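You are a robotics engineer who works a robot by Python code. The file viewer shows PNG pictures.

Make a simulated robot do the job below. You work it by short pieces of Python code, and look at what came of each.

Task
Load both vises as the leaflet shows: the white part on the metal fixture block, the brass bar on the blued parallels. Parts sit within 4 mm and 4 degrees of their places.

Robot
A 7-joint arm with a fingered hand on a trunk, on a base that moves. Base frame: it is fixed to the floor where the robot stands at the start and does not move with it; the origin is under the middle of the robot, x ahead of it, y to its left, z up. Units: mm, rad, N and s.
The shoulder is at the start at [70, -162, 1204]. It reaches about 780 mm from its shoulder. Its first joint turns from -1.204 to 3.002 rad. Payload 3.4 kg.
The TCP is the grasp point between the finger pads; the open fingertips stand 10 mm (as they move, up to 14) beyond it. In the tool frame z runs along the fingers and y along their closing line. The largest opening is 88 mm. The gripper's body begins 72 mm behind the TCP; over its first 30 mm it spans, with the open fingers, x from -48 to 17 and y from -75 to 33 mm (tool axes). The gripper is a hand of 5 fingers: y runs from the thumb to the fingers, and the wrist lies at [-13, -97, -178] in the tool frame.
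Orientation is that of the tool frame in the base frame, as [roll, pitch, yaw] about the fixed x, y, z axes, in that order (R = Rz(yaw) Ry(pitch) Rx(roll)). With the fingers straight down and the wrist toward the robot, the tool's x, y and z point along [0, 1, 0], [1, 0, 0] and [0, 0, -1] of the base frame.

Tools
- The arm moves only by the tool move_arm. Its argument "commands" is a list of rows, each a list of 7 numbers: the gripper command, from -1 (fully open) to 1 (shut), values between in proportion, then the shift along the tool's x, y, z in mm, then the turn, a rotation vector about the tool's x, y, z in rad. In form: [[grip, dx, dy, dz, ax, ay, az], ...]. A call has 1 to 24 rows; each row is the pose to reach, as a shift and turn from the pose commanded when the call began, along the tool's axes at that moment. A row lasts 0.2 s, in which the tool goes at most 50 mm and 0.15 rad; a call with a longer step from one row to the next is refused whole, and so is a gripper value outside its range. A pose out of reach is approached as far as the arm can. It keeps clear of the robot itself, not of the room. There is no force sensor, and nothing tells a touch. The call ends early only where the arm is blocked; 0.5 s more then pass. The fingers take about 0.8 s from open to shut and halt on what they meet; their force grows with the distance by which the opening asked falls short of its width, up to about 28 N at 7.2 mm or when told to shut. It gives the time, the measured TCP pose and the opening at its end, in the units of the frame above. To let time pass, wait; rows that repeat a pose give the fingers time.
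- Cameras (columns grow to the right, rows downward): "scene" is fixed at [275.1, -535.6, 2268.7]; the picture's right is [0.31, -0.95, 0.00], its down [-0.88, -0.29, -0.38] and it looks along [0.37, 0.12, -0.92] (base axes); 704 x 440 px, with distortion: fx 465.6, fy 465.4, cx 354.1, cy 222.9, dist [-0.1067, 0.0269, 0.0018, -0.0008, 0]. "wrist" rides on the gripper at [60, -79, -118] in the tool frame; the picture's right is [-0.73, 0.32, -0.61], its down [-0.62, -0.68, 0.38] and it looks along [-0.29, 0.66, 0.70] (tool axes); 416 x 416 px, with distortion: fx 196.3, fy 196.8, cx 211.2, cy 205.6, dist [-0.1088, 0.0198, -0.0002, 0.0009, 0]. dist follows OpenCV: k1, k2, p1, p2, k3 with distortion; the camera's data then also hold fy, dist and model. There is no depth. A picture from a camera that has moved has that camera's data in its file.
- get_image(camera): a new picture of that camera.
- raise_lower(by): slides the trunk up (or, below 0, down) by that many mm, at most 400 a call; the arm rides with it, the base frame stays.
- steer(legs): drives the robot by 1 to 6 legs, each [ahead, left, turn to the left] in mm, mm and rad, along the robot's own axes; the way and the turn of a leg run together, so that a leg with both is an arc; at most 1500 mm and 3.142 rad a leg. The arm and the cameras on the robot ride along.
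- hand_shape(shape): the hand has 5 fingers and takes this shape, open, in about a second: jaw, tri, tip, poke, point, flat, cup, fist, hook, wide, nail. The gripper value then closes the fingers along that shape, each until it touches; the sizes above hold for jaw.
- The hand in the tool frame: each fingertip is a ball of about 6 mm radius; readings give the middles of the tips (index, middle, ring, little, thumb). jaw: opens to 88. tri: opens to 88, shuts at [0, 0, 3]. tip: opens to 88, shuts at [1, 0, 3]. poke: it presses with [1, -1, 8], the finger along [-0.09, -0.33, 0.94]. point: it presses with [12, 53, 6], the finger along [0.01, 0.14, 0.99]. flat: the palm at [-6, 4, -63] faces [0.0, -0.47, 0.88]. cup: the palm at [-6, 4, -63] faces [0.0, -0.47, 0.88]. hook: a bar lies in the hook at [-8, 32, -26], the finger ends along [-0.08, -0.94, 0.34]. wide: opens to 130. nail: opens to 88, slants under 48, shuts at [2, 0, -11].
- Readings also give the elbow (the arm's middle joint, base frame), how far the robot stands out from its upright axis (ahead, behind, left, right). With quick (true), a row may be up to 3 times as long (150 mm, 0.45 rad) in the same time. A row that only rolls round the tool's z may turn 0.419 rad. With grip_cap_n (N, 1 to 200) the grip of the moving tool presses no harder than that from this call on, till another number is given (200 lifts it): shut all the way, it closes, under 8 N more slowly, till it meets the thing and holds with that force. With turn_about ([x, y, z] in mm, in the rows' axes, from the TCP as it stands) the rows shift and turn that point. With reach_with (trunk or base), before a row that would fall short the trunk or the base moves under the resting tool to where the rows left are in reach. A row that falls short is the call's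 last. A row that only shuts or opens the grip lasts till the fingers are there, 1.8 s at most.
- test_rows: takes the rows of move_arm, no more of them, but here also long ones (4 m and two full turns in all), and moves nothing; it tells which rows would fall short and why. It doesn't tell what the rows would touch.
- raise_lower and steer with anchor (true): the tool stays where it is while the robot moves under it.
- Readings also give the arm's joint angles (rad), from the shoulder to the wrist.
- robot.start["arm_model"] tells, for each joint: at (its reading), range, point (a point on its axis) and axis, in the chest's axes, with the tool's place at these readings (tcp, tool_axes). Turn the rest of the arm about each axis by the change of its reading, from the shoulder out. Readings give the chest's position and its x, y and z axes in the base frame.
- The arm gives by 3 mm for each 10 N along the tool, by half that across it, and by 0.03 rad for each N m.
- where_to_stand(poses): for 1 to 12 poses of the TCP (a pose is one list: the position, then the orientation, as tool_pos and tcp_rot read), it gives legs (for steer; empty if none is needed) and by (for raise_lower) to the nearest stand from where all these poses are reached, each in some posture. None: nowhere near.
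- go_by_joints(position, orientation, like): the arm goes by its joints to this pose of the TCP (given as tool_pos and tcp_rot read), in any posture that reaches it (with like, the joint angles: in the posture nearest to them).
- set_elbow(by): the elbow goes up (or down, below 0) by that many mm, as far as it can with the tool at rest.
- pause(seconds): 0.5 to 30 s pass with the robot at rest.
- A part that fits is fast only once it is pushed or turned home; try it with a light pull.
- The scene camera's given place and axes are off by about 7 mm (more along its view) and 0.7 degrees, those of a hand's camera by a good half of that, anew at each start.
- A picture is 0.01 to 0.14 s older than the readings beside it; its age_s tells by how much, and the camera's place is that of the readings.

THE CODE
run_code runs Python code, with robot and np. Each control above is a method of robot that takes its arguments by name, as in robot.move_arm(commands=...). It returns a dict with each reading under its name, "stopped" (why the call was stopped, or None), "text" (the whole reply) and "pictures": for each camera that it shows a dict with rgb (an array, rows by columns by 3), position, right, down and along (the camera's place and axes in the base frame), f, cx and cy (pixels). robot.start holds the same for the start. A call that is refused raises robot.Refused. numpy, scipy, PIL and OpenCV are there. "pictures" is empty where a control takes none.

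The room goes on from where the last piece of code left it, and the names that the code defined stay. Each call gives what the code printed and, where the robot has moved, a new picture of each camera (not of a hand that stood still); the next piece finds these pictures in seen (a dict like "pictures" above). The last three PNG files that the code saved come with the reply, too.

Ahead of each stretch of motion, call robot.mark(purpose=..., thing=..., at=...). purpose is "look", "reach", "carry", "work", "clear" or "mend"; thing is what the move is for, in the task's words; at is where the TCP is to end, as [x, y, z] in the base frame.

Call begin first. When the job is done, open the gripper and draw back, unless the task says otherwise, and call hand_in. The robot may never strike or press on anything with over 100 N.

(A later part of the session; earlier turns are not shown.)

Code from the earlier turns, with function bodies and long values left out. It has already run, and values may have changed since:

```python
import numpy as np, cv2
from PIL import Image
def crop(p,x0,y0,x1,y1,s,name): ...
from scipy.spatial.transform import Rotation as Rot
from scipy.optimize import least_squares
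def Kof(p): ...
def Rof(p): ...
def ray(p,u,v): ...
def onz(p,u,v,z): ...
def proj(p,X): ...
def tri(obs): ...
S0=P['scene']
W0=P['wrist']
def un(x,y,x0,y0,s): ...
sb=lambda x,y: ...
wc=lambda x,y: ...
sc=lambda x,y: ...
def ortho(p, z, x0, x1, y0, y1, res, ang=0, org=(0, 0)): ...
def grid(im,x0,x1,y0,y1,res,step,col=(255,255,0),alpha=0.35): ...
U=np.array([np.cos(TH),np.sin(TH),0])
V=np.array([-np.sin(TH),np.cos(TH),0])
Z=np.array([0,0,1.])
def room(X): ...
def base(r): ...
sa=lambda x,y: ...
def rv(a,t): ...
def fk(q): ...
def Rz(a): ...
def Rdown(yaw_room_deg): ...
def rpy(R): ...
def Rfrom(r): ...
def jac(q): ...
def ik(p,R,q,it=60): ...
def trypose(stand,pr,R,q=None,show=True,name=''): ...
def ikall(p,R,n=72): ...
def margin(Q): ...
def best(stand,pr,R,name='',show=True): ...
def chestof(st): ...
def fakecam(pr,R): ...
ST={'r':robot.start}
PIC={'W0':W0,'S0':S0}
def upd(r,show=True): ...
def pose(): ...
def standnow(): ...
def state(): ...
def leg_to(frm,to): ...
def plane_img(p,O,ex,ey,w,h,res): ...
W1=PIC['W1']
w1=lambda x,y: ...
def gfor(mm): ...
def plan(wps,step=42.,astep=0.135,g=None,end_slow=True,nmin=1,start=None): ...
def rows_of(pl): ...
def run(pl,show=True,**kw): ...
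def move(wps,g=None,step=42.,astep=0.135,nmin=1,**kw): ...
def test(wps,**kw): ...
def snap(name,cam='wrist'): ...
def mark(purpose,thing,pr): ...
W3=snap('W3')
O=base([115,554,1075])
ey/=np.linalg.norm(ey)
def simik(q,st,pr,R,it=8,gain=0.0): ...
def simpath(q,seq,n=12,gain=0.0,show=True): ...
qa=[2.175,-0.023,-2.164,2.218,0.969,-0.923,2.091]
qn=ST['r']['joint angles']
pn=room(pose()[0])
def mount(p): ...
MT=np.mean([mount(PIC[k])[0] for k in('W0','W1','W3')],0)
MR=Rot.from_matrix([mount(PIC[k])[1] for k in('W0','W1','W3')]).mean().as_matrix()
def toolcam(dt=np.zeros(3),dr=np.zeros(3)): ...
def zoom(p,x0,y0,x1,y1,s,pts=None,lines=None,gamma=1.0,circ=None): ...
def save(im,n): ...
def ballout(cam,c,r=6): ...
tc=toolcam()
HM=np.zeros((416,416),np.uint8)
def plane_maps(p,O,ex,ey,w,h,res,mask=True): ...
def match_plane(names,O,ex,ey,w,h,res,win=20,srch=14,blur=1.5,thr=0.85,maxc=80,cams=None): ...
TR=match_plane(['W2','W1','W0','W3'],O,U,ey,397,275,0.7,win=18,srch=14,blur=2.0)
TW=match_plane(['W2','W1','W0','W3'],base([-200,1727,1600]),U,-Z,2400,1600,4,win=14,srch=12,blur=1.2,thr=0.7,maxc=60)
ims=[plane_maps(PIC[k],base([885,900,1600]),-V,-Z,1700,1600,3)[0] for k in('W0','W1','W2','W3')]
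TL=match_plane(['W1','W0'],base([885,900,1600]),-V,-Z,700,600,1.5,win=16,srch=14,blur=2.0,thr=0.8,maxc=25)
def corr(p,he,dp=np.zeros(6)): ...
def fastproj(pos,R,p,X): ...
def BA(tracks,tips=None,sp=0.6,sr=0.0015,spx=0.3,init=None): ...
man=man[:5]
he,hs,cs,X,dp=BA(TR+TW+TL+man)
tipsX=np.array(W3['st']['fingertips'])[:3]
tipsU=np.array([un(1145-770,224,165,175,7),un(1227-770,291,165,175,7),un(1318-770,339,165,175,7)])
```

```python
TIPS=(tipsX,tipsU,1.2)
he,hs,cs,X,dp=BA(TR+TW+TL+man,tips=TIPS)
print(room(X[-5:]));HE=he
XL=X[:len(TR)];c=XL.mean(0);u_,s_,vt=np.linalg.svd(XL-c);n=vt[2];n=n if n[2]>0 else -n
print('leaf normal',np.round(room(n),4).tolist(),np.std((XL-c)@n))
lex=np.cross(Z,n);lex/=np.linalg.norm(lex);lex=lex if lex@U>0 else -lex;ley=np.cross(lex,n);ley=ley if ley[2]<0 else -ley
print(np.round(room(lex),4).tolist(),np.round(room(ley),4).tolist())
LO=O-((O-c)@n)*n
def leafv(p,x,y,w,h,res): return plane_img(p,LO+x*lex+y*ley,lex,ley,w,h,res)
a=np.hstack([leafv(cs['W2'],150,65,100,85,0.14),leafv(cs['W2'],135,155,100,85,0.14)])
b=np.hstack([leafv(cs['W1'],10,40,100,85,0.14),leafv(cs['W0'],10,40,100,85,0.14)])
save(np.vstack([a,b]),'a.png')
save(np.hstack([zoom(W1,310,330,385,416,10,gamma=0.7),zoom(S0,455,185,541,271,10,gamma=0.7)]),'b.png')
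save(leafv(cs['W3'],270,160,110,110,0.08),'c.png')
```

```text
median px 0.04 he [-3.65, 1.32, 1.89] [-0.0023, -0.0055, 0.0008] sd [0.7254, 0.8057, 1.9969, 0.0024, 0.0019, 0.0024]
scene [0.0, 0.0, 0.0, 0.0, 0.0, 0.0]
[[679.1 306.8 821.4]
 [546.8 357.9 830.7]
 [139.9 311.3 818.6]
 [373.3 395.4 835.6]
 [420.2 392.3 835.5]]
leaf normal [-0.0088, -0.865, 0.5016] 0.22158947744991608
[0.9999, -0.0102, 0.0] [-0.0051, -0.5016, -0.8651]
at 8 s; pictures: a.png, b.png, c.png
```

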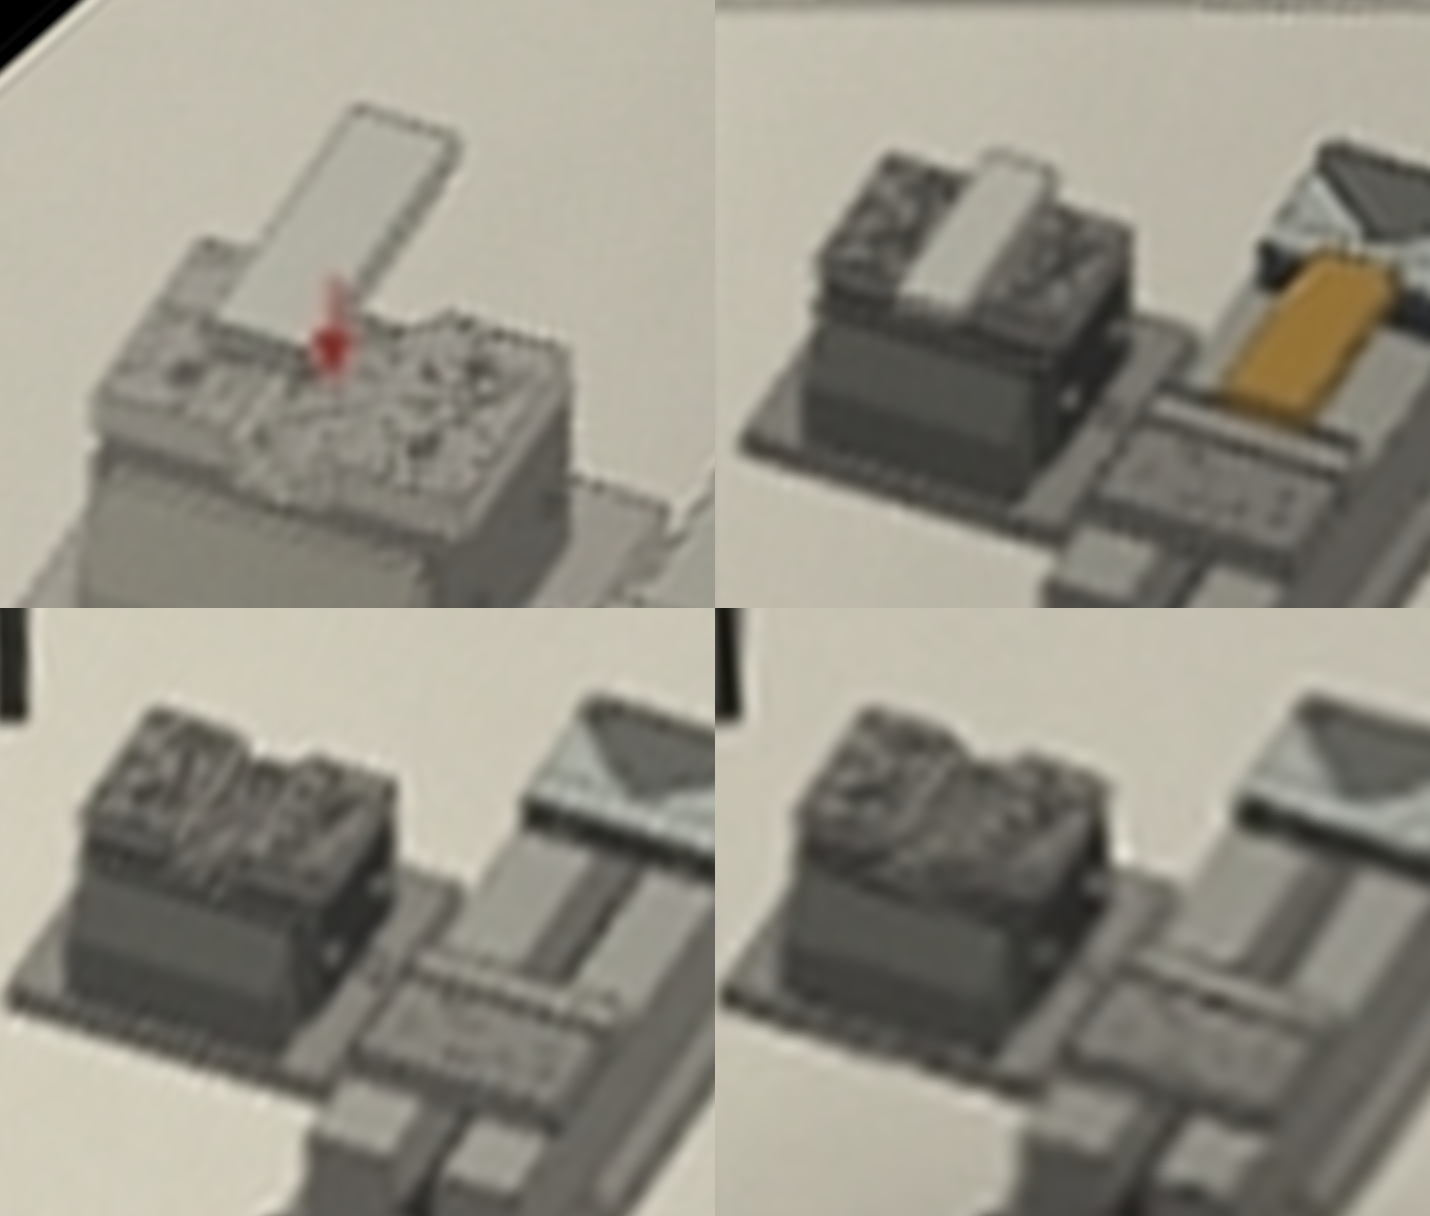

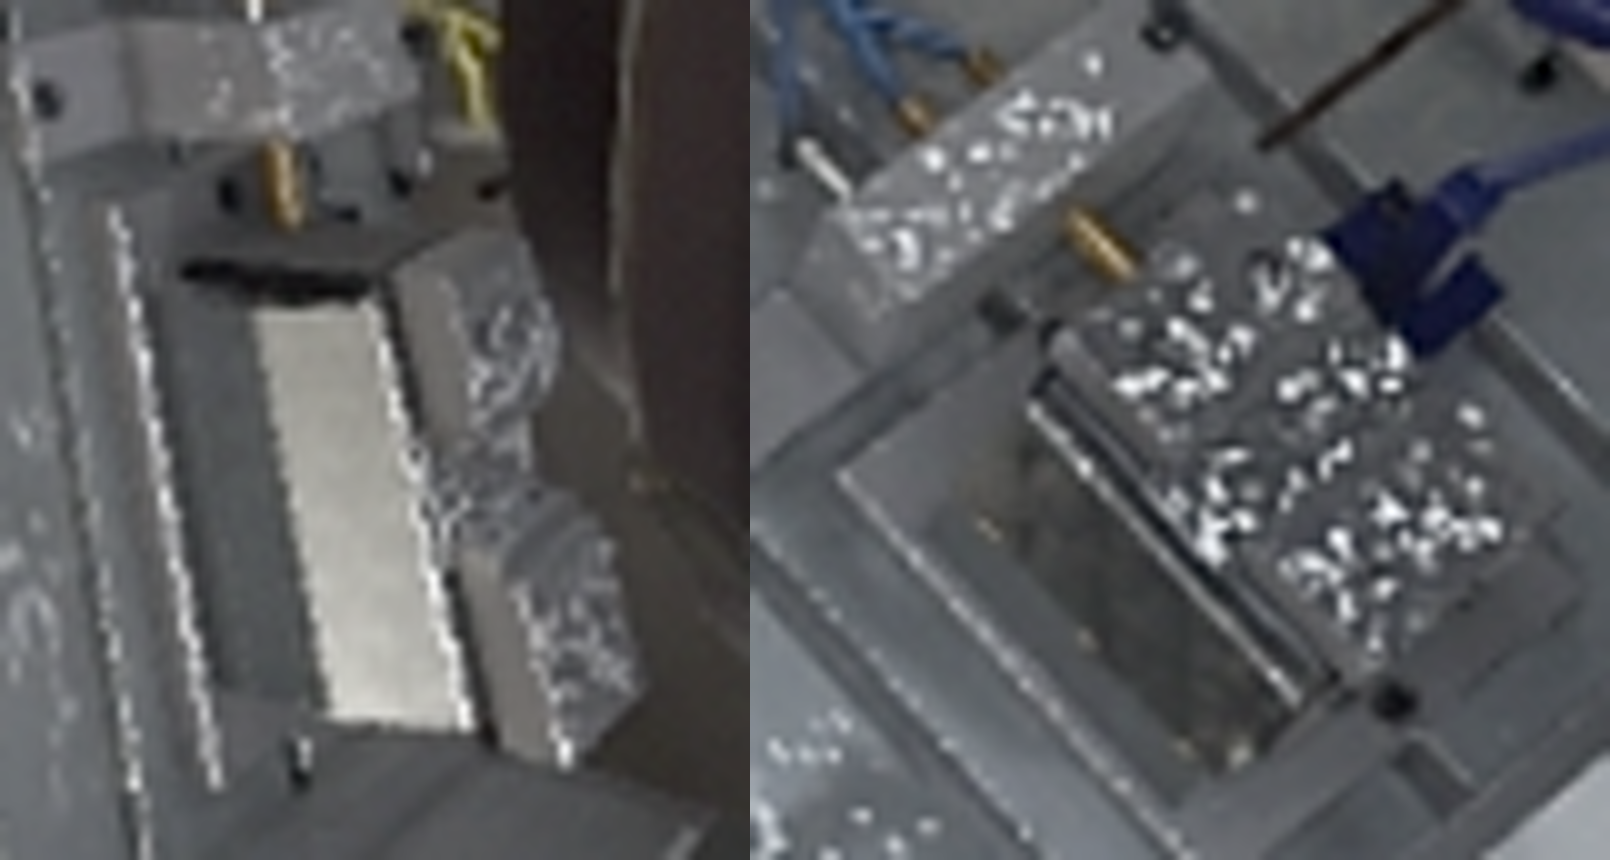

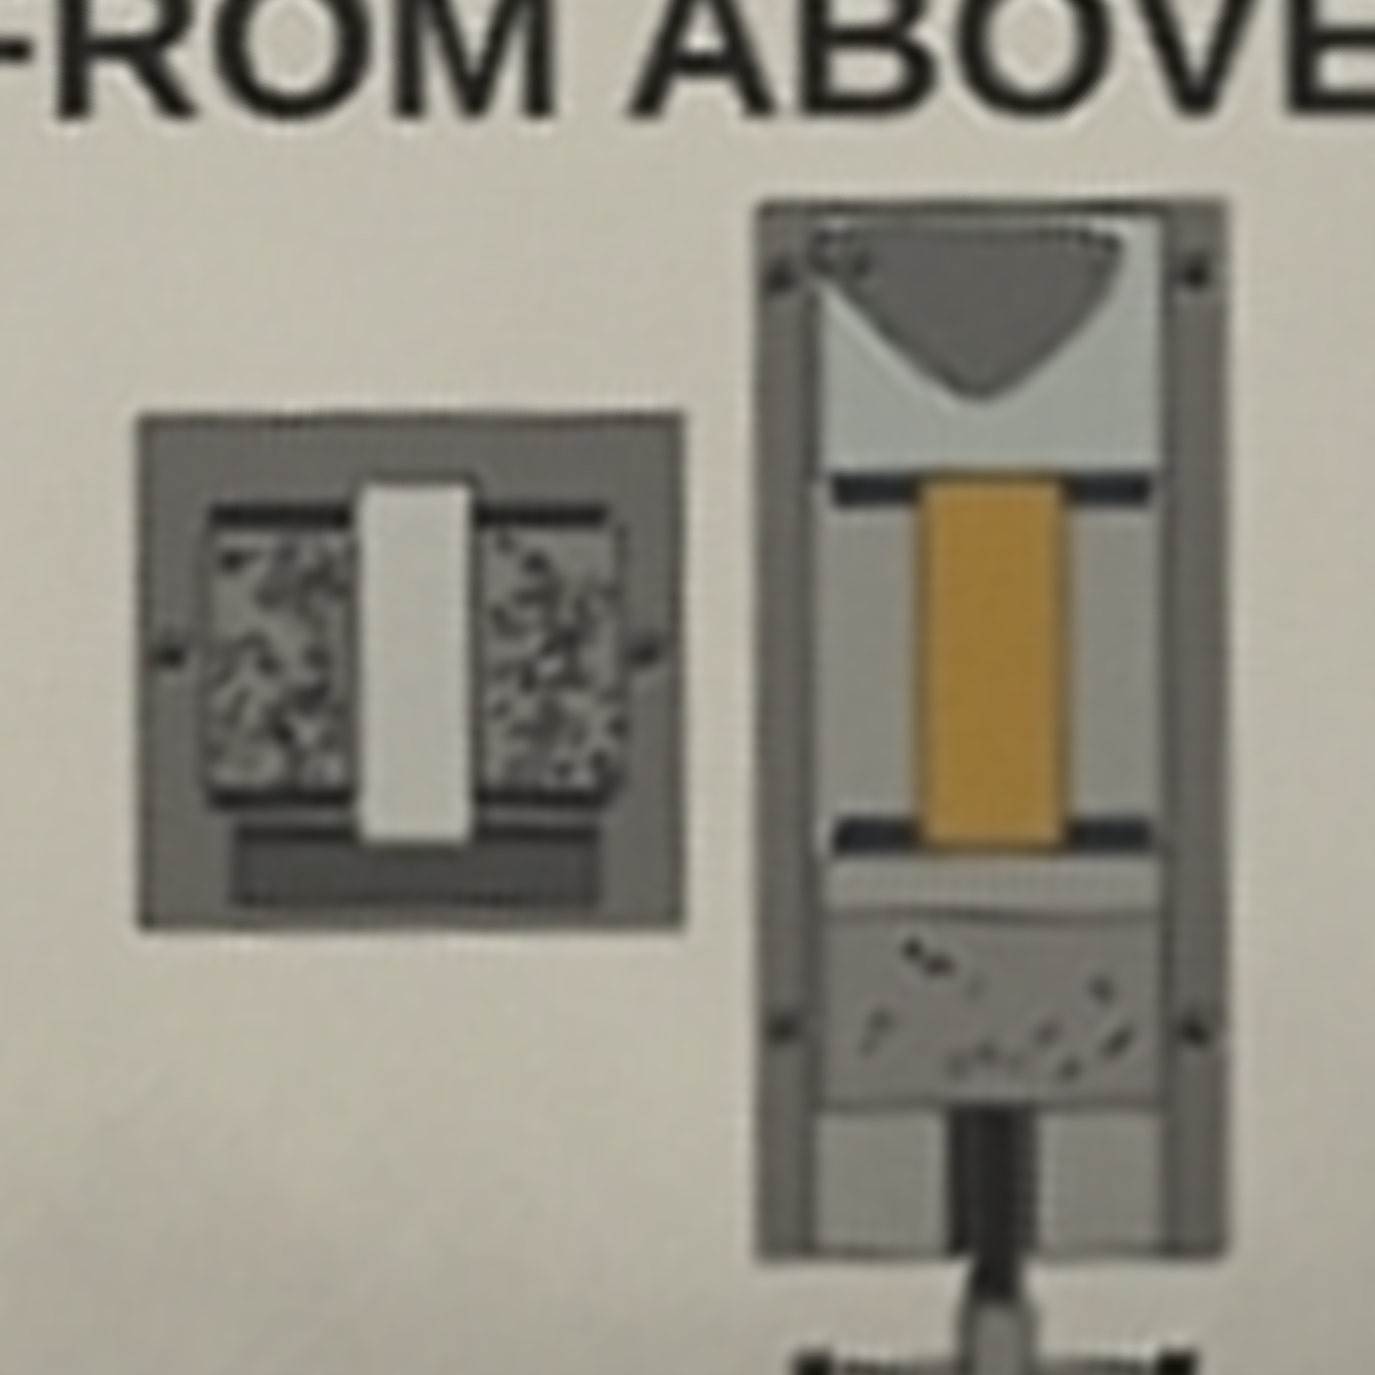

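```python
from scipy.ndimage import map_coordinates,gaussian_filter1d
def boxpts(cu,cv,zt,yaw,L,Wd,H):
    a=np.radians(yaw);e1=np.array([np.cos(a),np.sin(a),0]);e2=np.array([-np.sin(a),np.cos(a),0]);c=np.array([cu,cv,zt])
    top=np.array([c+sx*L/2*e1+sy*Wd/2*e2 for sx,sy in((-1,-1),(1,-1),(1,1),(-1,1))])
    return base(np.vstack([top,top-[0,0,H]]))
BE=[(0,1),(1,2),(2,3),(3,0),(4,5),(5,6),(6,7),(7,4),(0,4),(1,5),(2,6),(3,7)]
def seg(c,a,b,n=12): return proj(c,a+np.outer(np.linspace(0,1,n),b-a))
def boxlines(c,B,edges=BE): return [seg(c,B[i],B[j]) for i,j in edges]
def edge_obs(c,a,b,t0=0.08,t1=0.92,rng=2.5,n=14,sign=0,chan=None,minc=2.0):
    im=np.asarray(c['rgb']).astype(float);g=im.mean(2) if chan is None else im@np.array(chan,float)
    out=[]
    for t in np.linspace(t0,t1,n):
        X=a+t*(b-a);q=proj(c,[X,X+1e-3*(b-a)]);d=q[1]-q[0];d/=np.linalg.norm(d);nn=np.array([-d[1],d[0]]);q=q[0]
        if not(3<q[0]<g.shape[1]-4 and 3<q[1]<g.shape[0]-4): continue
        s=np.arange(-rng-1,rng+1.01,0.1)
        pr=np.mean([map_coordinates(g,[q[1]+s*nn[1]+k*d[1],q[0]+s*nn[0]+k*d[0]],order=3,mode='nearest') for k in(-1,0,1)],0)
        gr=gaussian_filter1d(pr,3,order=1,mode='nearest')*10;gr=np.abs(gr) if sign==0 else gr*sign
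        gr[:10]=0;gr[-10:]=0;i=np.argmax(gr)
        if gr[i]>minc and 10<i<len(s)-11: out.append((t,q+s[i]*nn))
    return out
def fit_model(fn,x0,edges,prior=None,rngs=(3,2,1.5),show=True):
    """fn(x)->points; edges: (cam,i,j,kwargs)"""
    x=np.array(x0,float)
    for rng in rngs:
        B=fn(x);obs=[(c,i,j,edge_obs(c,B[i],B[j],rng=rng,**kw)) for c,i,j,kw in edges]
        obs=[(c,i,j,np.array([o[0] for o in ob]),np.array([o[1] for o in ob])) for c,i,j,ob in obs if len(ob)]
        def res(y,split=False):
            B=fn(y);r=[]
            for c,i,j,t,uv in obs:
                X=B[i]+np.outer(t,B[j]-B[i]);q=proj(c,X);d=proj(c,X+1e-3*(B[j]-B[i]))-q;d/=np.linalg.norm(d,axis=1)[:,None]
                r.append(((uv-q)[:,1]*d[:,0]-(uv-q)[:,0]*d[:,1])/0.4)
            if split: return r
            if prior is not None: r.append((y-np.array(x0))/np.array(prior))
            return np.concatenate(r)
        s=least_squares(res,x,loss='soft_l1');x=s.x
    if show:
        print('fit',np.round(x,2).tolist());print('  sd',np.round(np.sqrt(np.diag(np.linalg.pinv(s.jac.T@s.jac))),2).tolist())
        print('  res',[(i,j,len(r),round(float(np.median(r)*0.4),2)) for (c,i,j,t,uv),r in zip(obs,res(x,True))])
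    return x
c1,c2,c3=cs['W1'],cs['W2'],cs['W3']
fnb=lambda x:boxpts(*x)
ed=[(c1,0,1,{}),(c1,1,2,{}),(c1,2,3,{}),(c1,3,0,{}),
    (c2,0,1,dict(t1=0.42,n=8)),(c2,2,3,dict(t0=0.5,n=8)),(c2,3,0,{}),
    (c3,0,1,dict(t0=0.4)),(c3,1,2,{}),(c3,2,3,dict(t1=0.2,n=5)),(c3,2,3,dict(t0=0.8,n=5)),(c3,3,0,dict(t1=0.45,n=6)),(c3,4,5,dict(t0=0.35)),(c3,7,4,{})]
for a in [(997-770,565),(1475-770,943)]: print(room(onz(c3,*un(*a,165,175,7),831)))
print(room(onz(c3,*wc(779,1022),831)),room(onz(c2,*un(180,328,160,225,10),831)))
xw=fit_model(fnb,[604,338,831,-2,117,36,9],ed,prior=[20,20,20,10,10,10,5])
B=fnb(xw)
save(np.hstack([zoom(c2,165,230,235,300,11,lines=boxlines(c2,B)),zoom(c3,170,245,280,355,7,lines=boxlines(c3,B))]),'a.png')
```

```text
[546.8 357.8 831. ]
[667.4 351.5 831. ]
[666.6 313.5 831. ] [544.4 319.7 831. ]
fit [603.09, 333.95, 834.46, -2.82, 118.66, 37.67, 0.03]
  sd [0.75, 0.43, 0.99, 0.14, 0.67, 0.26, 0.32]
  res [(0, 1, 14, 0.04), (1, 2, 14, -0.11), (2, 3, 14, -0.0), (3, 0, 14, 0.1), (0, 1, 8, 0.09), (2, 3, 8, -0.01), (3, 0, 14, -0.09), (0, 1, 14, -0.02), (1, 2, 14, 0.09), (2, 3, 5, -0.01), (2, 3, 5, 0.08), (3, 0, 6, 0.01), (4, 5, 14, 0.0), (7, 4, 12, 0.03)]
at 8 s; pictures: a.png
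```

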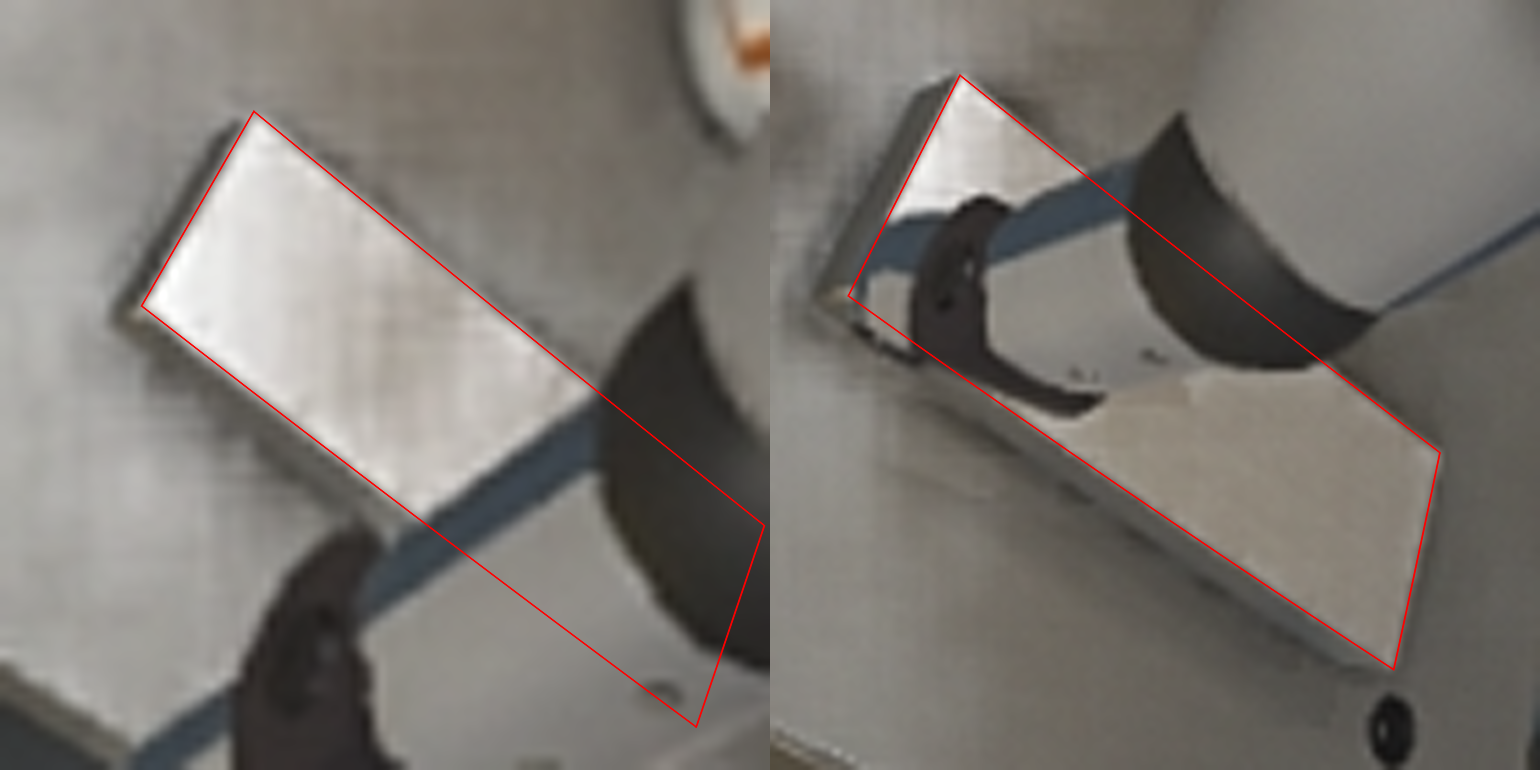

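```python
def profile_h(c,a,b,hs,t0=0.1,t1=0.9,dirv=-Z):
    g=np.asarray(c['rgb']).astype(float).mean(2);out=[]
    for h in hs:
        q=proj(c,a+np.outer(np.linspace(t0,t1,30),b-a)+h*dirv);out.append(map_coordinates(g,[q[:,1],q[:,0]],order=3).mean())
    return np.array(out)
hs_=np.arange(-3,17,1.)
print(hs_);print(profile_h(c3,B[3],B[0],hs_));print(profile_h(c3,B[0],B[1],hs_,0.4,0.9));print(profile_h(c2,B[3],B[0],hs_))
c0=cs['W0'];yel=dict(chan=[0.5,0.5,-1])
ed=[(c1,0,1,{}),(c1,1,2,{}),(c1,2,3,{}),(c1,3,0,{}),(c2,0,1,{}),(c2,1,2,{}),(c2,2,3,{}),(c3,0,1,{}),(c3,1,2,{}),(c3,2,3,dict(t1=0.5))]
xb=fit_model(fnb,[392,334,837,85,120,47,12],ed,prior=[20,20,20,10,10,10,0.1])
Bb=fnb(xb)
print(profile_h(c3,Bb[0],Bb[1],hs_))
print(room(onz(c1,*w1(395,848),838)),room(onz(c1,*w1(240,1005),838)),room(onz(c2,*wc(196,342),838)))
save(np.hstack([zoom(c2,0,100,150,250,5,lines=boxlines(c2,Bb)),zoom(c3,0,110,150,260,5,lines=boxlines(c3,Bb))]),'a.png')
save(np.hstack([zoom(c1,35,155,95,215,12),zoom(c2,0,95,75,155,12)]),'b.png')
```

```text
[-3. -2. -1.  0.  1.  2.  3.  4.  5.  6.  7.  8.  9. 10. 11. 12. 13. 14. 15. 16.]
[184.4 177.9 158.8 131.1 104.6  86.7  78.4  76.6  76.8  76.6  75.4  73.1  70.7  70.1  73.4  80.8  89.9  97.7 102.3 104.1]
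[137.2 132.5 122.7 109.5  96.9  88.   83.3  81.8  81.9  82.1  82.   81.7  80.7  78.5  75.1  71.3  67.9  65.7  65.1  65.9]
[206.4 188.5 167.5 145.3 123.8 105.   90.2  79.8  73.8  71.8  73.2  77.6  84.1  92.2 101.1 110.1 118.3 125.3 130.7 134.5]
fit [392.63, 332.48, 837.88, 85.9, 120.61, 47.66, 12.0]
  sd [0.14, 0.26, 0.39, 0.13, 0.32, 0.16, 0.1]
  res [(0, 1, 14, 0.62), (1, 2, 14, 0.01), (2, 3, 14, 0.15), (3, 0, 14, 0.0), (0, 1, 14, -0.11), (1, 2, 14, 0.11), (2, 3, 11, 0.73), (0, 1, 14, 0.01), (1, 2, 14, -0.04), (2, 3, 13, -0.1)]
[182.3 174.4 150.9 115.4  79.7  54.7  46.4  48.5  51.7  53.1  53.   52.2  51.2  50.3  49.7  49.1  48.3  47.1  45.3  43.5]
[264.2 395.6 838. ] [230.4 299.3 838. ] [263.8 395.8 838. ]
at 8 s; pictures: a.png, b.png
```

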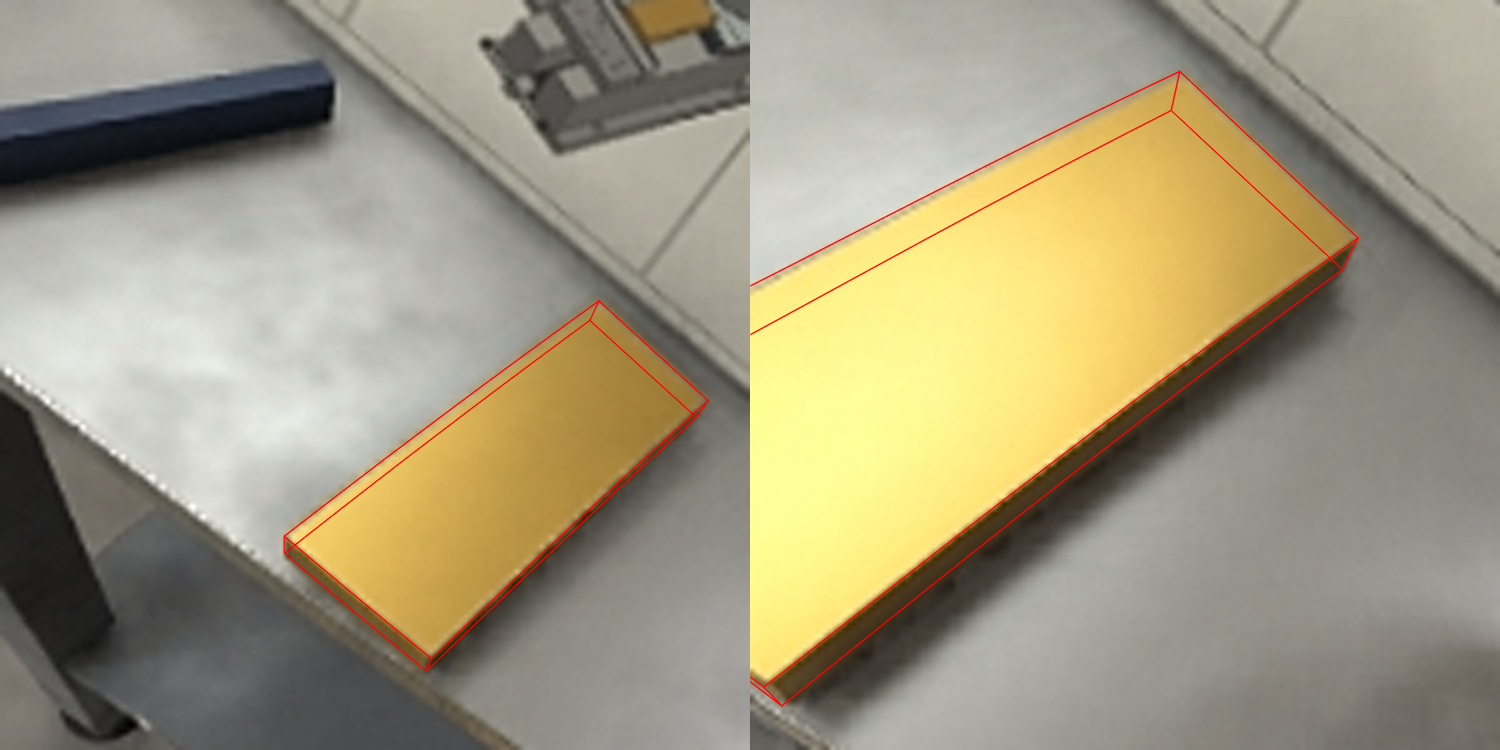

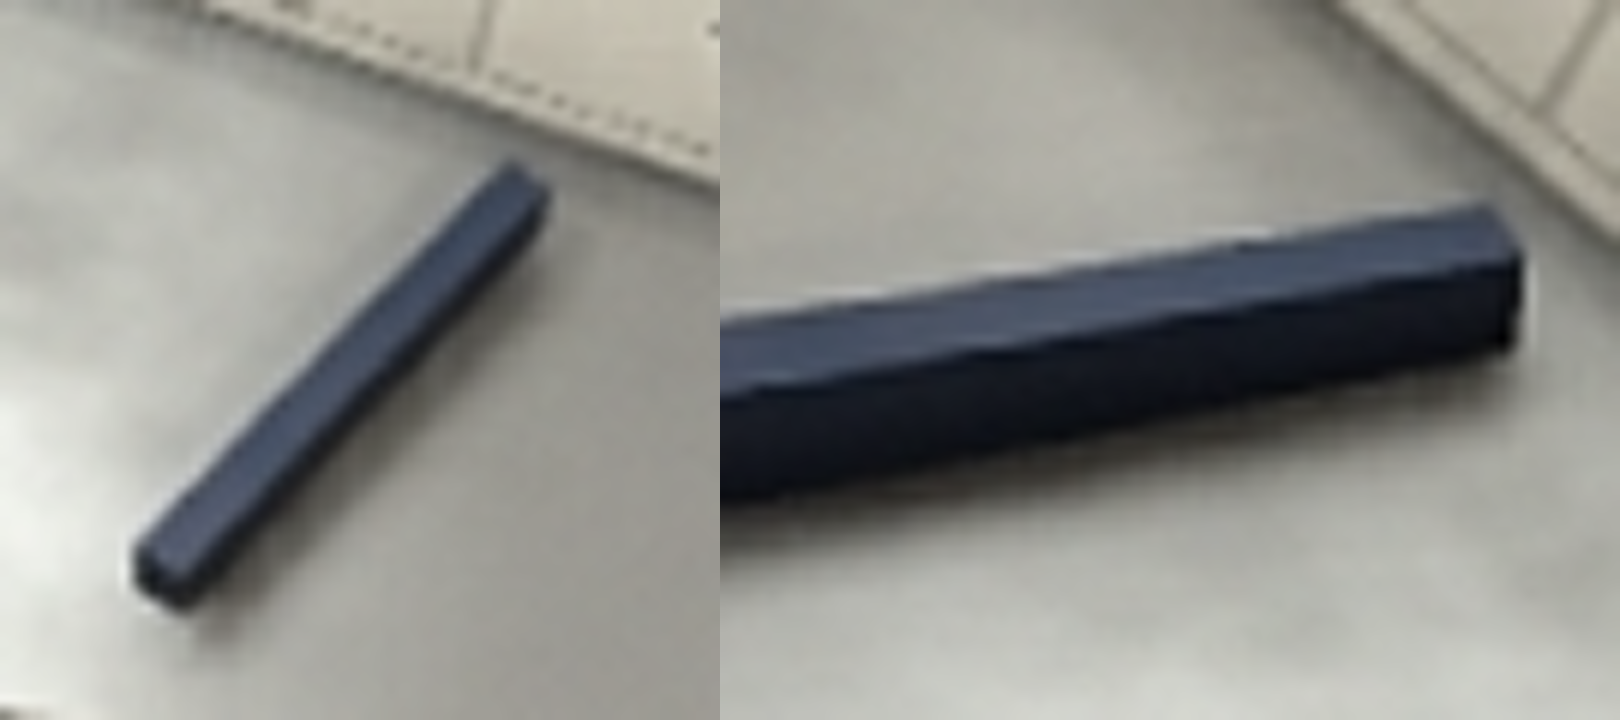

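```python
for gain in (0.1,0.15,0.25):
    simpath(qa,[(standnow(),[501.6,268.5,1005.1],Rdown(90)),(standnow(),[522.5,340.4,896.2],Rdown(90))],gain=gain)
OBST={'bracket':([812,135,1010],[900,900,1200]),'post':([885,105,0],[1000,2000,2200]),'front':([885,-2000,0],[1000,2000,810]),'postR':([885,-2000,0],[1000,-660,2200]),
      'bottle':([605,405,820],[675,515,1090]),'bench':([105,265,0],[722,1160,822]),'leaf':([110,480,820],[515,680,1078]),'leaf2':([110,410,820],[515,500,950])}
def dbox(p,b): return float(np.linalg.norm(np.maximum(0,np.maximum(np.array(b[0])-p,p-np.array(b[1])))))
def clear(out,obst=OBST):
    res={}
    for k,b in obst.items():
        e=min(dbox(pt[3],b) for q,_,pt in out)
        ua=min(dbox(pt[1]+t*(pt[3]-pt[1]),b) for q,_,pt in out for t in np.linspace(0,1,6))
        fa=min(dbox(pt[3]+t*(pt[5]-pt[3]),b) for q,_,pt in out for t in np.linspace(0,1,6))
        res[k]=(int(e),int(ua),int(fa))
    print('   clear(elbow,upper,fore)',{k:v for k,v in res.items() if min(v)<220})
for st in [(330,-140,55,1205),(300,-130,58,1205),(275,-115,58,1205)]:
    print(st);q,_=simpath(qn,[(standnow(),pn,Rdown(90)),(st,pn,Rdown(90))],gain=0.15,show=False)
    q,out=simpath(q,[(st,pn,Rdown(90)),(st,[600,334,832],Rdown(87)),(st,[600,300,1000],Rdown(87))],gain=0.15);clear(out)
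```

```text
-> [522.5 340.4 896.2] err 0.0 m 0.42 [1.65, 0.07, -2.13, 1.84, 0.72, -1.0, 1.76] elbow [ 742.5  163.8 1214. ] sh [ 612.5 -117.8 1205.8]
   -> [522.5 340.4 896.2] err 0.0 m 0.36 [1.58, 0.11, -2.06, 1.84, 0.71, -1.05, 1.68] elbow [ 751.9  159.1 1195.7] sh [ 612.5 -117.8 1205.8]
   -> [522.5 340.4 896.2] err 0.0 m 0.29 [1.5, 0.15, -1.96, 1.84, 0.68, -1.12, 1.59] elbow [ 761.1  152.4 1171.9] sh [ 612.5 -117.8 1205.8]
(330, -140, 55, 1205)
   -> [600 334 832] err 0.0 m 0.60 [1.2, 0.32, -1.7, 1.44, 0.73, -0.81, 0.9] elbow [ 720.4   14.  1091.4] sh [ 502.3 -175.2 1205. ]
   -> [ 600  300 1000] err 0.0 m 0.26 [1.46, 0.48, -1.52, 1.84, 0.99, -1.16, 0.89] elbow [ 762.6   -9.3 1174.1] sh [ 502.3 -175.2 1205. ]
   clear(elbow,upper,fore) {'bracket': (134, 134, 126), 'post': (167, 167, 167), 'bottle': (357, 357, 167), 'bench': (368, 368, 189), 'leaf2': (450, 450, 201)}
(300, -130, 58, 1205)
   -> [600 334 832] err 0.0 m 0.64 [1.2, 0.46, -1.7, 1.49, 0.75, -0.77, 0.87] elbow [ 711.5   12.  1097.5] sh [ 473.9 -156.1 1205. ]
   -> [ 600  300 1000] err 0.0 m 0.29 [1.45, 0.64, -1.51, 1.88, 1.01, -1.13, 0.84] elbow [ 750.   -17.9 1175. ] sh [ 473.9 -156.1 1205. ]
   clear(elbow,upper,fore) {'bracket': (140, 140, 135), 'post': (182, 182, 181), 'bottle': (360, 360, 167), 'bench': (374, 374, 189), 'leaf2': (451, 451, 201)}
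(275, -115, 58, 1205)
   -> [600 334 832] err 0.0 m 0.68 [1.21, 0.54, -1.7, 1.52, 0.77, -0.74, 0.83] elbow [ 700.1    8.6 1101.5] sh [ 448.9 -141.1 1205. ]
   -> [ 600  300 1000] err 0.0 m 0.32 [1.44, 0.72, -1.5, 1.9, 1.04, -1.1, 0.77] elbow [ 735.7  -26.6 1175.5] sh [ 448.9 -141.1 1205. ]
   clear(elbow,upper,fore) {'bracket': (149, 149, 145), 'post': (198, 198, 194), 'bottle': (364, 364, 167), 'bench': (379, 379, 189), 'leaf2': (454, 454, 201)}
at 8 s; pictures: none, as the robot has not moved
```

```python
stA2=(300,-130,58,1205)
mark('mend','white part',pn)
r=upd(robot.steer(legs=[leg_to(standnow(),stA2)],anchor=True))
if not r['stopped']:
    wy=87.2
    pg=np.array([603.5-3,334.5,832])
    mark('reach','white part',pg)
    move([(pg+[-25,-1,50],Rdown(wy)),(pg+[0,0,24],Rdown(wy))],step=32)
    W4=snap('W4');c4=corr(W4,HE)
    save(zoom(c4,130,150,330,350,6,lines=boxlines(c4,boxpts(603.7,334.6,833,-2.82,120,38,12))),'a.png')
    print(ST['r']['fingertips'])
```

```text
t 11.9 tcp(room) [521.9 344.7 897.3] yaw 90.46 zdir [0.004, 0.003, -1.0] gap 59.1 stopped None
   stand [ 301.9 -125.9   58.2 1206.3] q [1.653, 0.241, -2.161, 1.676, 0.812, -0.695, 1.382] elbow [ 680.2   78.3 1215.1] out [581.0, 261.0, 261.0, 281.0]
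t 14.0 tcp(room) [598.7 335.  855.7] yaw 87.37 zdir [0.002, 0.001, -1.0] gap 59.1 stopped None
   stand [ 302.1 -126.1   58.2 1206.8] q [1.567, 0.375, -2.201, 1.567, 0.764, -0.562, 1.299] elbow [ 708.4   51.1 1189.9] out [613.0, 261.0, 261.0, 329.0]
[[4.9, 36.3, 3.9], [-8.3, 35.7, 3.6], [-23.8, 37.4, 0.1], [-34.9, 37.8, -10.3], [-0.1, -36.5, 1.5]]
at 14 s; pictures: scene, wrist, a.png
```

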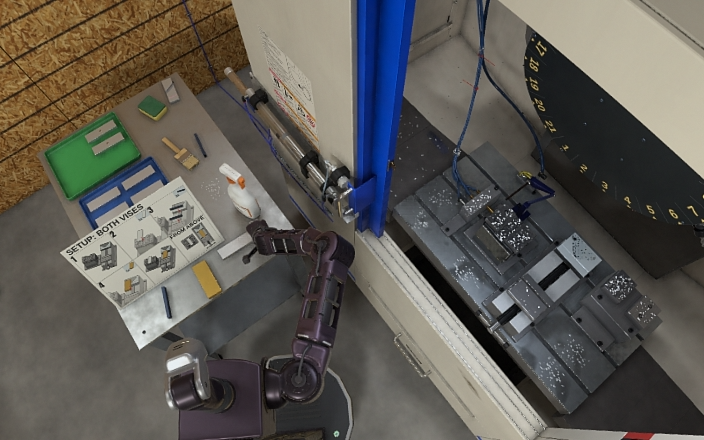

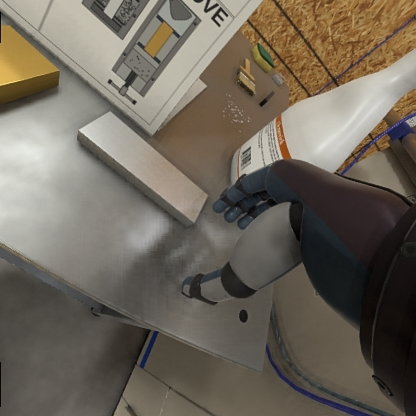

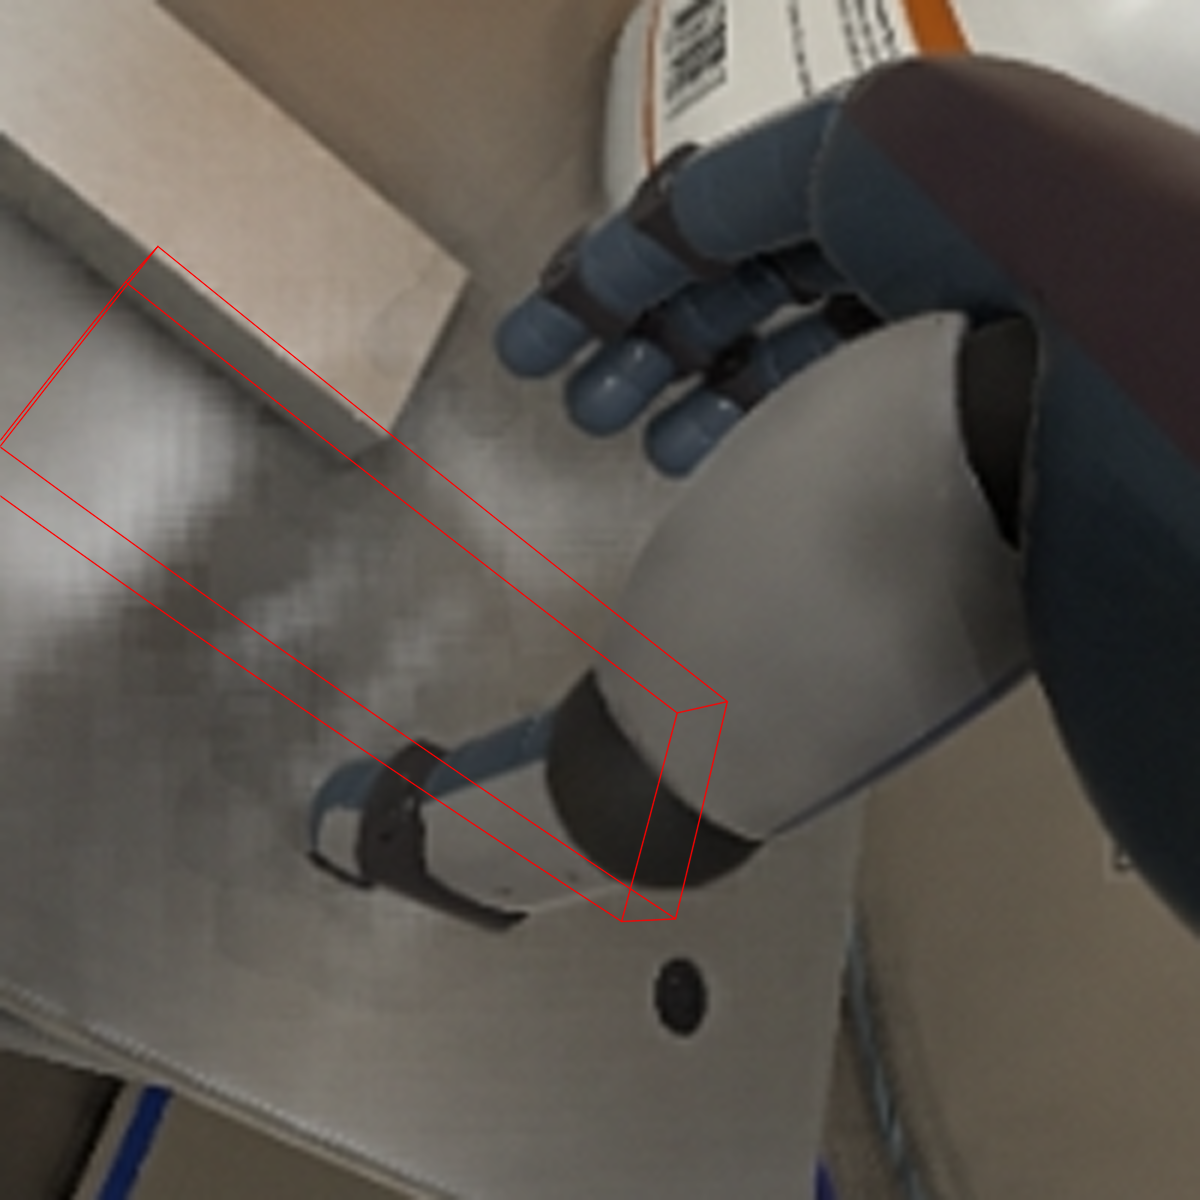

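```python
PIC['S4']=seen['scene'];S4=PIC['S4']
save(np.hstack([zoom(S0,150,150,310,330,5),zoom(S4,150,150,310,330,5)]),'a.png')
save(zoom(c4,0,0,300,300,4,lines=boxlines(c4,Bb)),'b.png')
for a in [(78,132),(110,111),(208,195),(194,222)]: print(room(onz(c4,*a,833)))
print('hole',room(onz(c4,*un(681,997,130,150,6),821.4)))
```

```text
[470.5 356.1 833. ]
[470.7 395.6 833. ]
[589.7 391.2 833. ]
[587.9 353.9 833. ]
hole [678.2 306.4 821.4]
at 14 s; pictures: a.png, b.png
```

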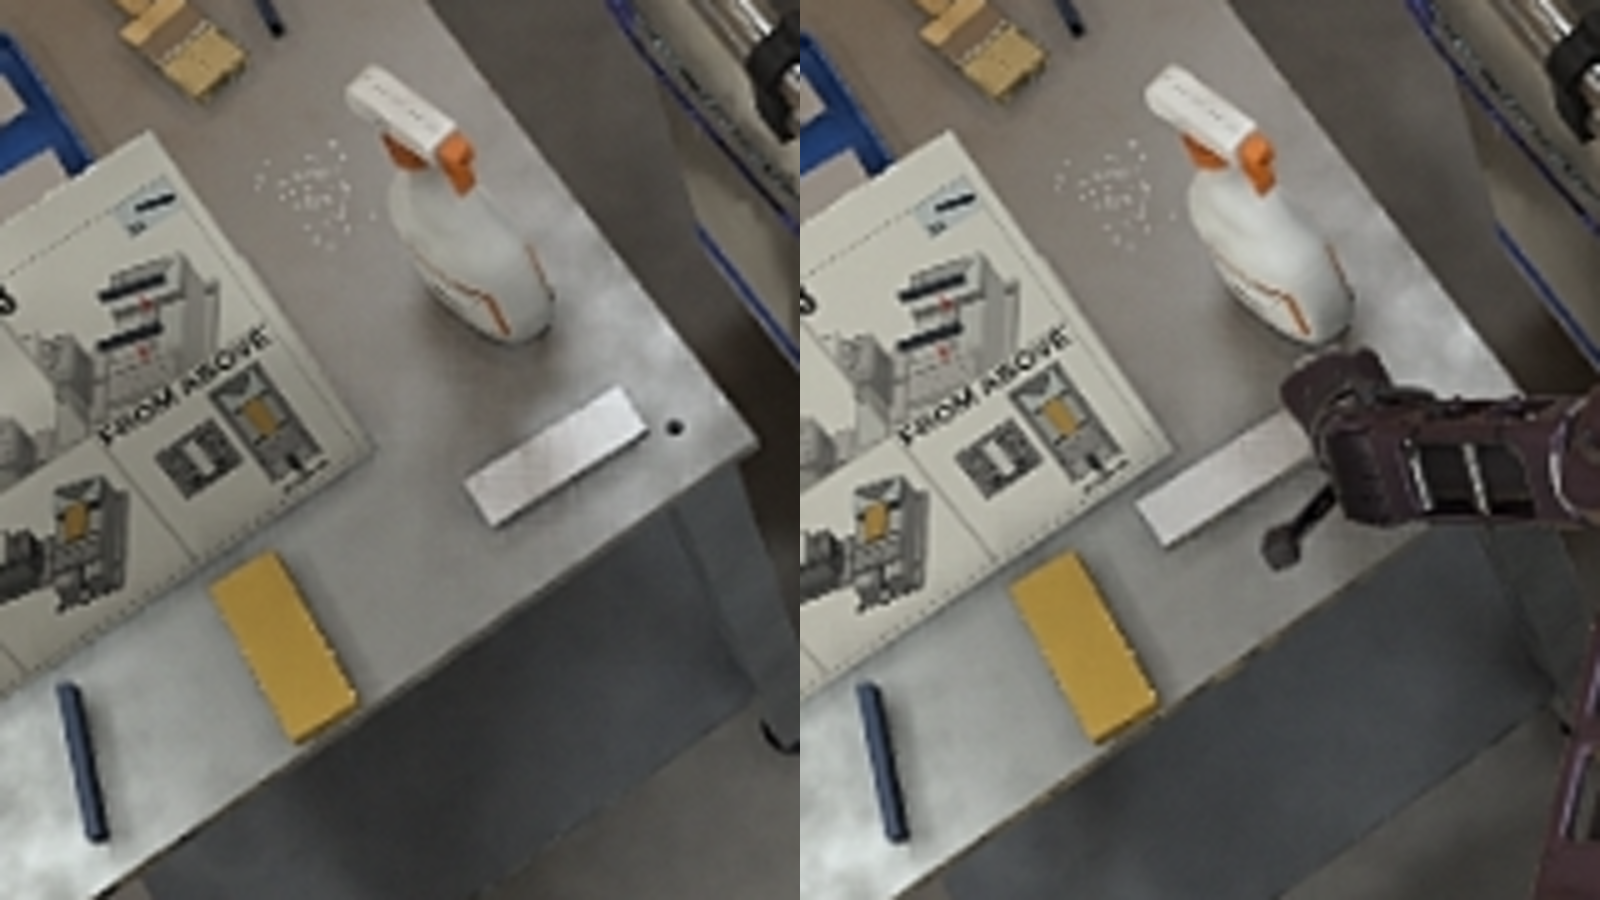

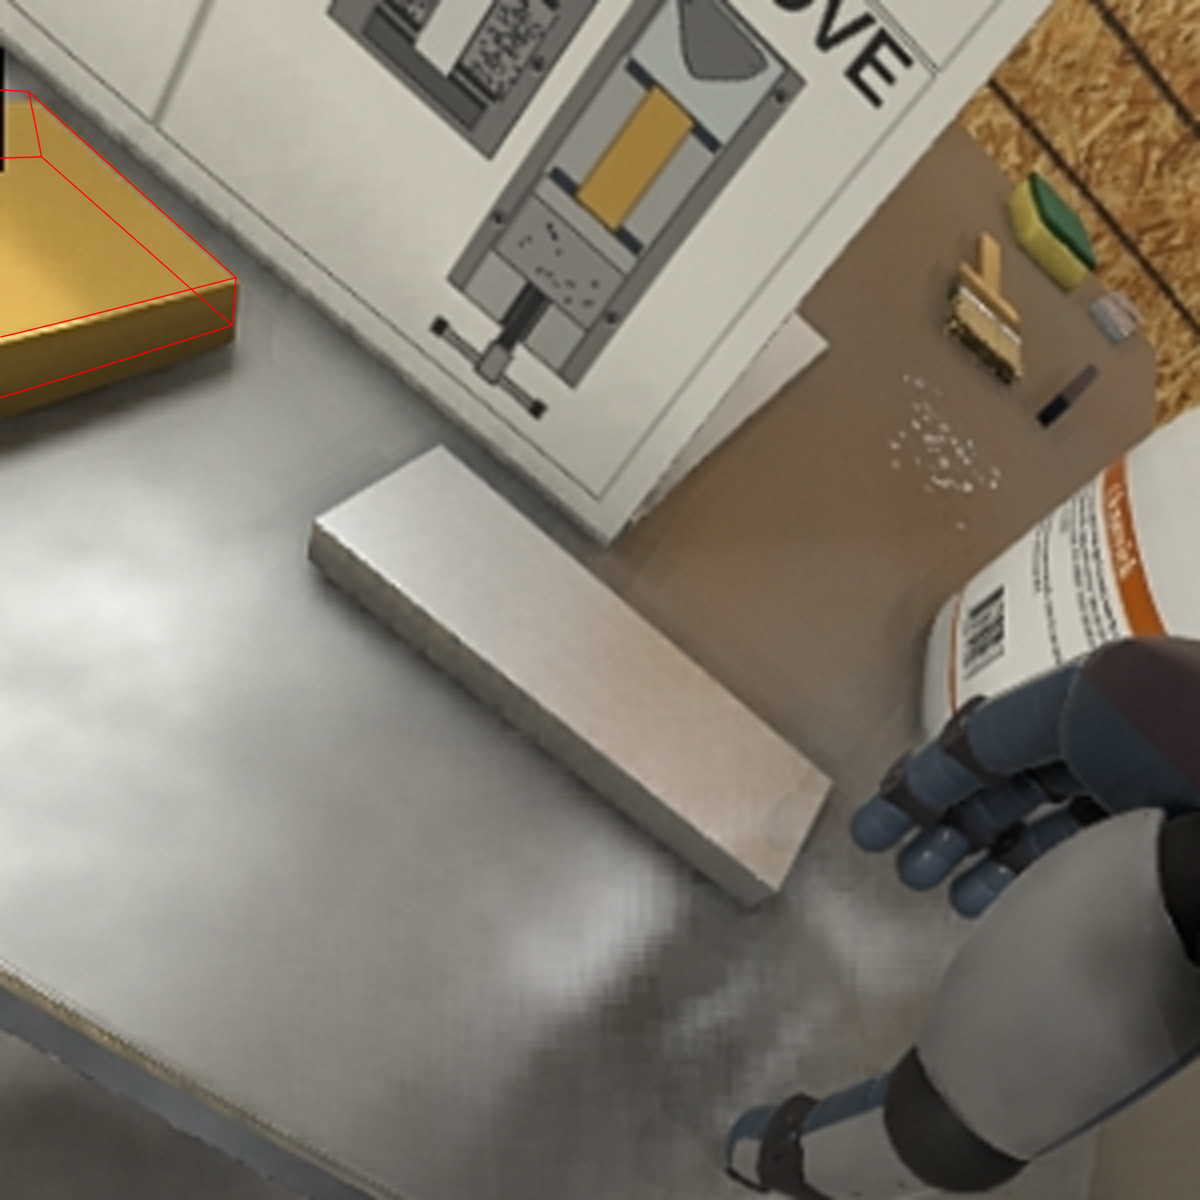

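```python
TR=match_plane(['W4','W3','W2','W1','W0'],LO,lex,ley,397,275,0.6,win=18,srch=14,blur=2.0,cams={**cs,'W4':c4},maxc=45)
TW=match_plane(['W2','W1','W0','W3','W4'],base([-200,1727,1600]),U,-Z,2400,1600,4,win=14,srch=12,blur=1.2,thr=0.7,maxc=50)
man[0]['W4']=un(681,997,130,150,6);man[4]['W4']=un(236,280,0,0,4)
he,hs,cs,X,dp=BA(TR+TW+TL+man,tips=TIPS);HE=he
print(room(X[-5:]));print(np.round(dp,4).tolist())
c1,c2,c3,c4=[cs[k] for k in('W1','W2','W3','W4')]
ed=[(c1,0,1,{}),(c1,1,2,{}),(c1,2,3,{}),(c1,3,0,{}),(c2,0,1,dict(t1=0.42,n=8)),(c2,2,3,dict(t0=0.5,n=8)),(c2,3,0,{}),
    (c3,0,1,dict(t0=0.4)),(c3,1,2,{}),(c3,2,3,dict(t1=0.2,n=5)),(c3,2,3,dict(t0=0.8,n=5)),(c3,3,0,dict(t1=0.45,n=6))]
xw0=fit_model(fnb,[604,334,833,-2.8,120,38,12],ed,prior=[20,20,20,10,10,10,.1])
ed=[(c4,0,1,{}),(c4,1,2,{}),(c4,2,3,{}),(c4,3,0,{})]
xw=fit_model(fnb,[530,374,833,-2,120,38,12],ed,prior=[20,20,20,10,0.1,10,.1])
B=fnb(xw);print(profile_h(c4,B[0],B[1],hs_))
print('leaf BR',room(tri([(c4,*un(608,548,0,0,4)),(c3,*wc(570,605)),(c2,*wc(552,617))])[0]))
save(zoom(c4,60,90,230,250,7,lines=boxlines(c4,B)),'a.png')
```

```text
median px 0.03 he [-3.58, 1.3, 2.13] [-0.0023, -0.0059, 0.0001] sd [0.7101, 0.77, 1.9311, 0.0021, 0.0018, 0.0023]
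scene [0.0, 0.0, 0.0, 0.0, 0.0, 0.0]
[[678.9 306.9 821.2]
 [546.7 358.  830.4]
 [139.8 311.1 818.7]
 [373.2 395.4 835.4]
 [420.2 392.  835.9]]
[[0.2753, -0.0606, -0.1668, -0.0008, 0.0004, 0.0009], [-0.5827, -0.2995, 0.3278, -0.0003, -0.0002, 0.001], [0.7258, 0.6126, -0.0394, -0.0005, -0.0008, -0.0012], [-0.5838, -0.1261, -0.1682, 0.0013, -0.0002, 0.0002], [0.1654, -0.1263, 0.0466, 0.0002, 0.0005, -0.0009]]
fit [603.11, 334.15, 834.09, -2.77, 118.75, 37.69, 12.0]
  sd [0.79, 0.46, 1.04, 0.16, 0.72, 0.26, 0.1]
  res [(0, 1, 14, 0.1), (1, 2, 14, -0.11), (2, 3, 14, -0.0), (3, 0, 14, 0.09), (0, 1, 8, 0.1), (2, 3, 8, 0.0), (3, 0, 14, -0.11), (0, 1, 14, 0.0), (1, 2, 14, 0.09), (2, 3, 5, -0.0), (2, 3, 5, 0.1), (3, 0, 6, 0.08)]
fit [529.5, 375.45, 831.92, -2.07, 120.0, 38.08, 12.0]
  sd [0.07, 0.2, 0.2, 0.15, 0.1, 0.19, 0.1]
  res [(0, 1, 14, 0.0), (1, 2, 14, -0.02), (2, 3, 14, -0.02), (3, 0, 14, 0.01)]
[173.1 178.5 175.6 131.9  91.3  85.5  87.   85.9  83.8  81.7  80.1  79.   77.9  76.   72.2  64.9  58.8  60.   65.3  71. ]
leaf BR [510.4 418.2 821. ]
at 14 s; pictures: a.png
```

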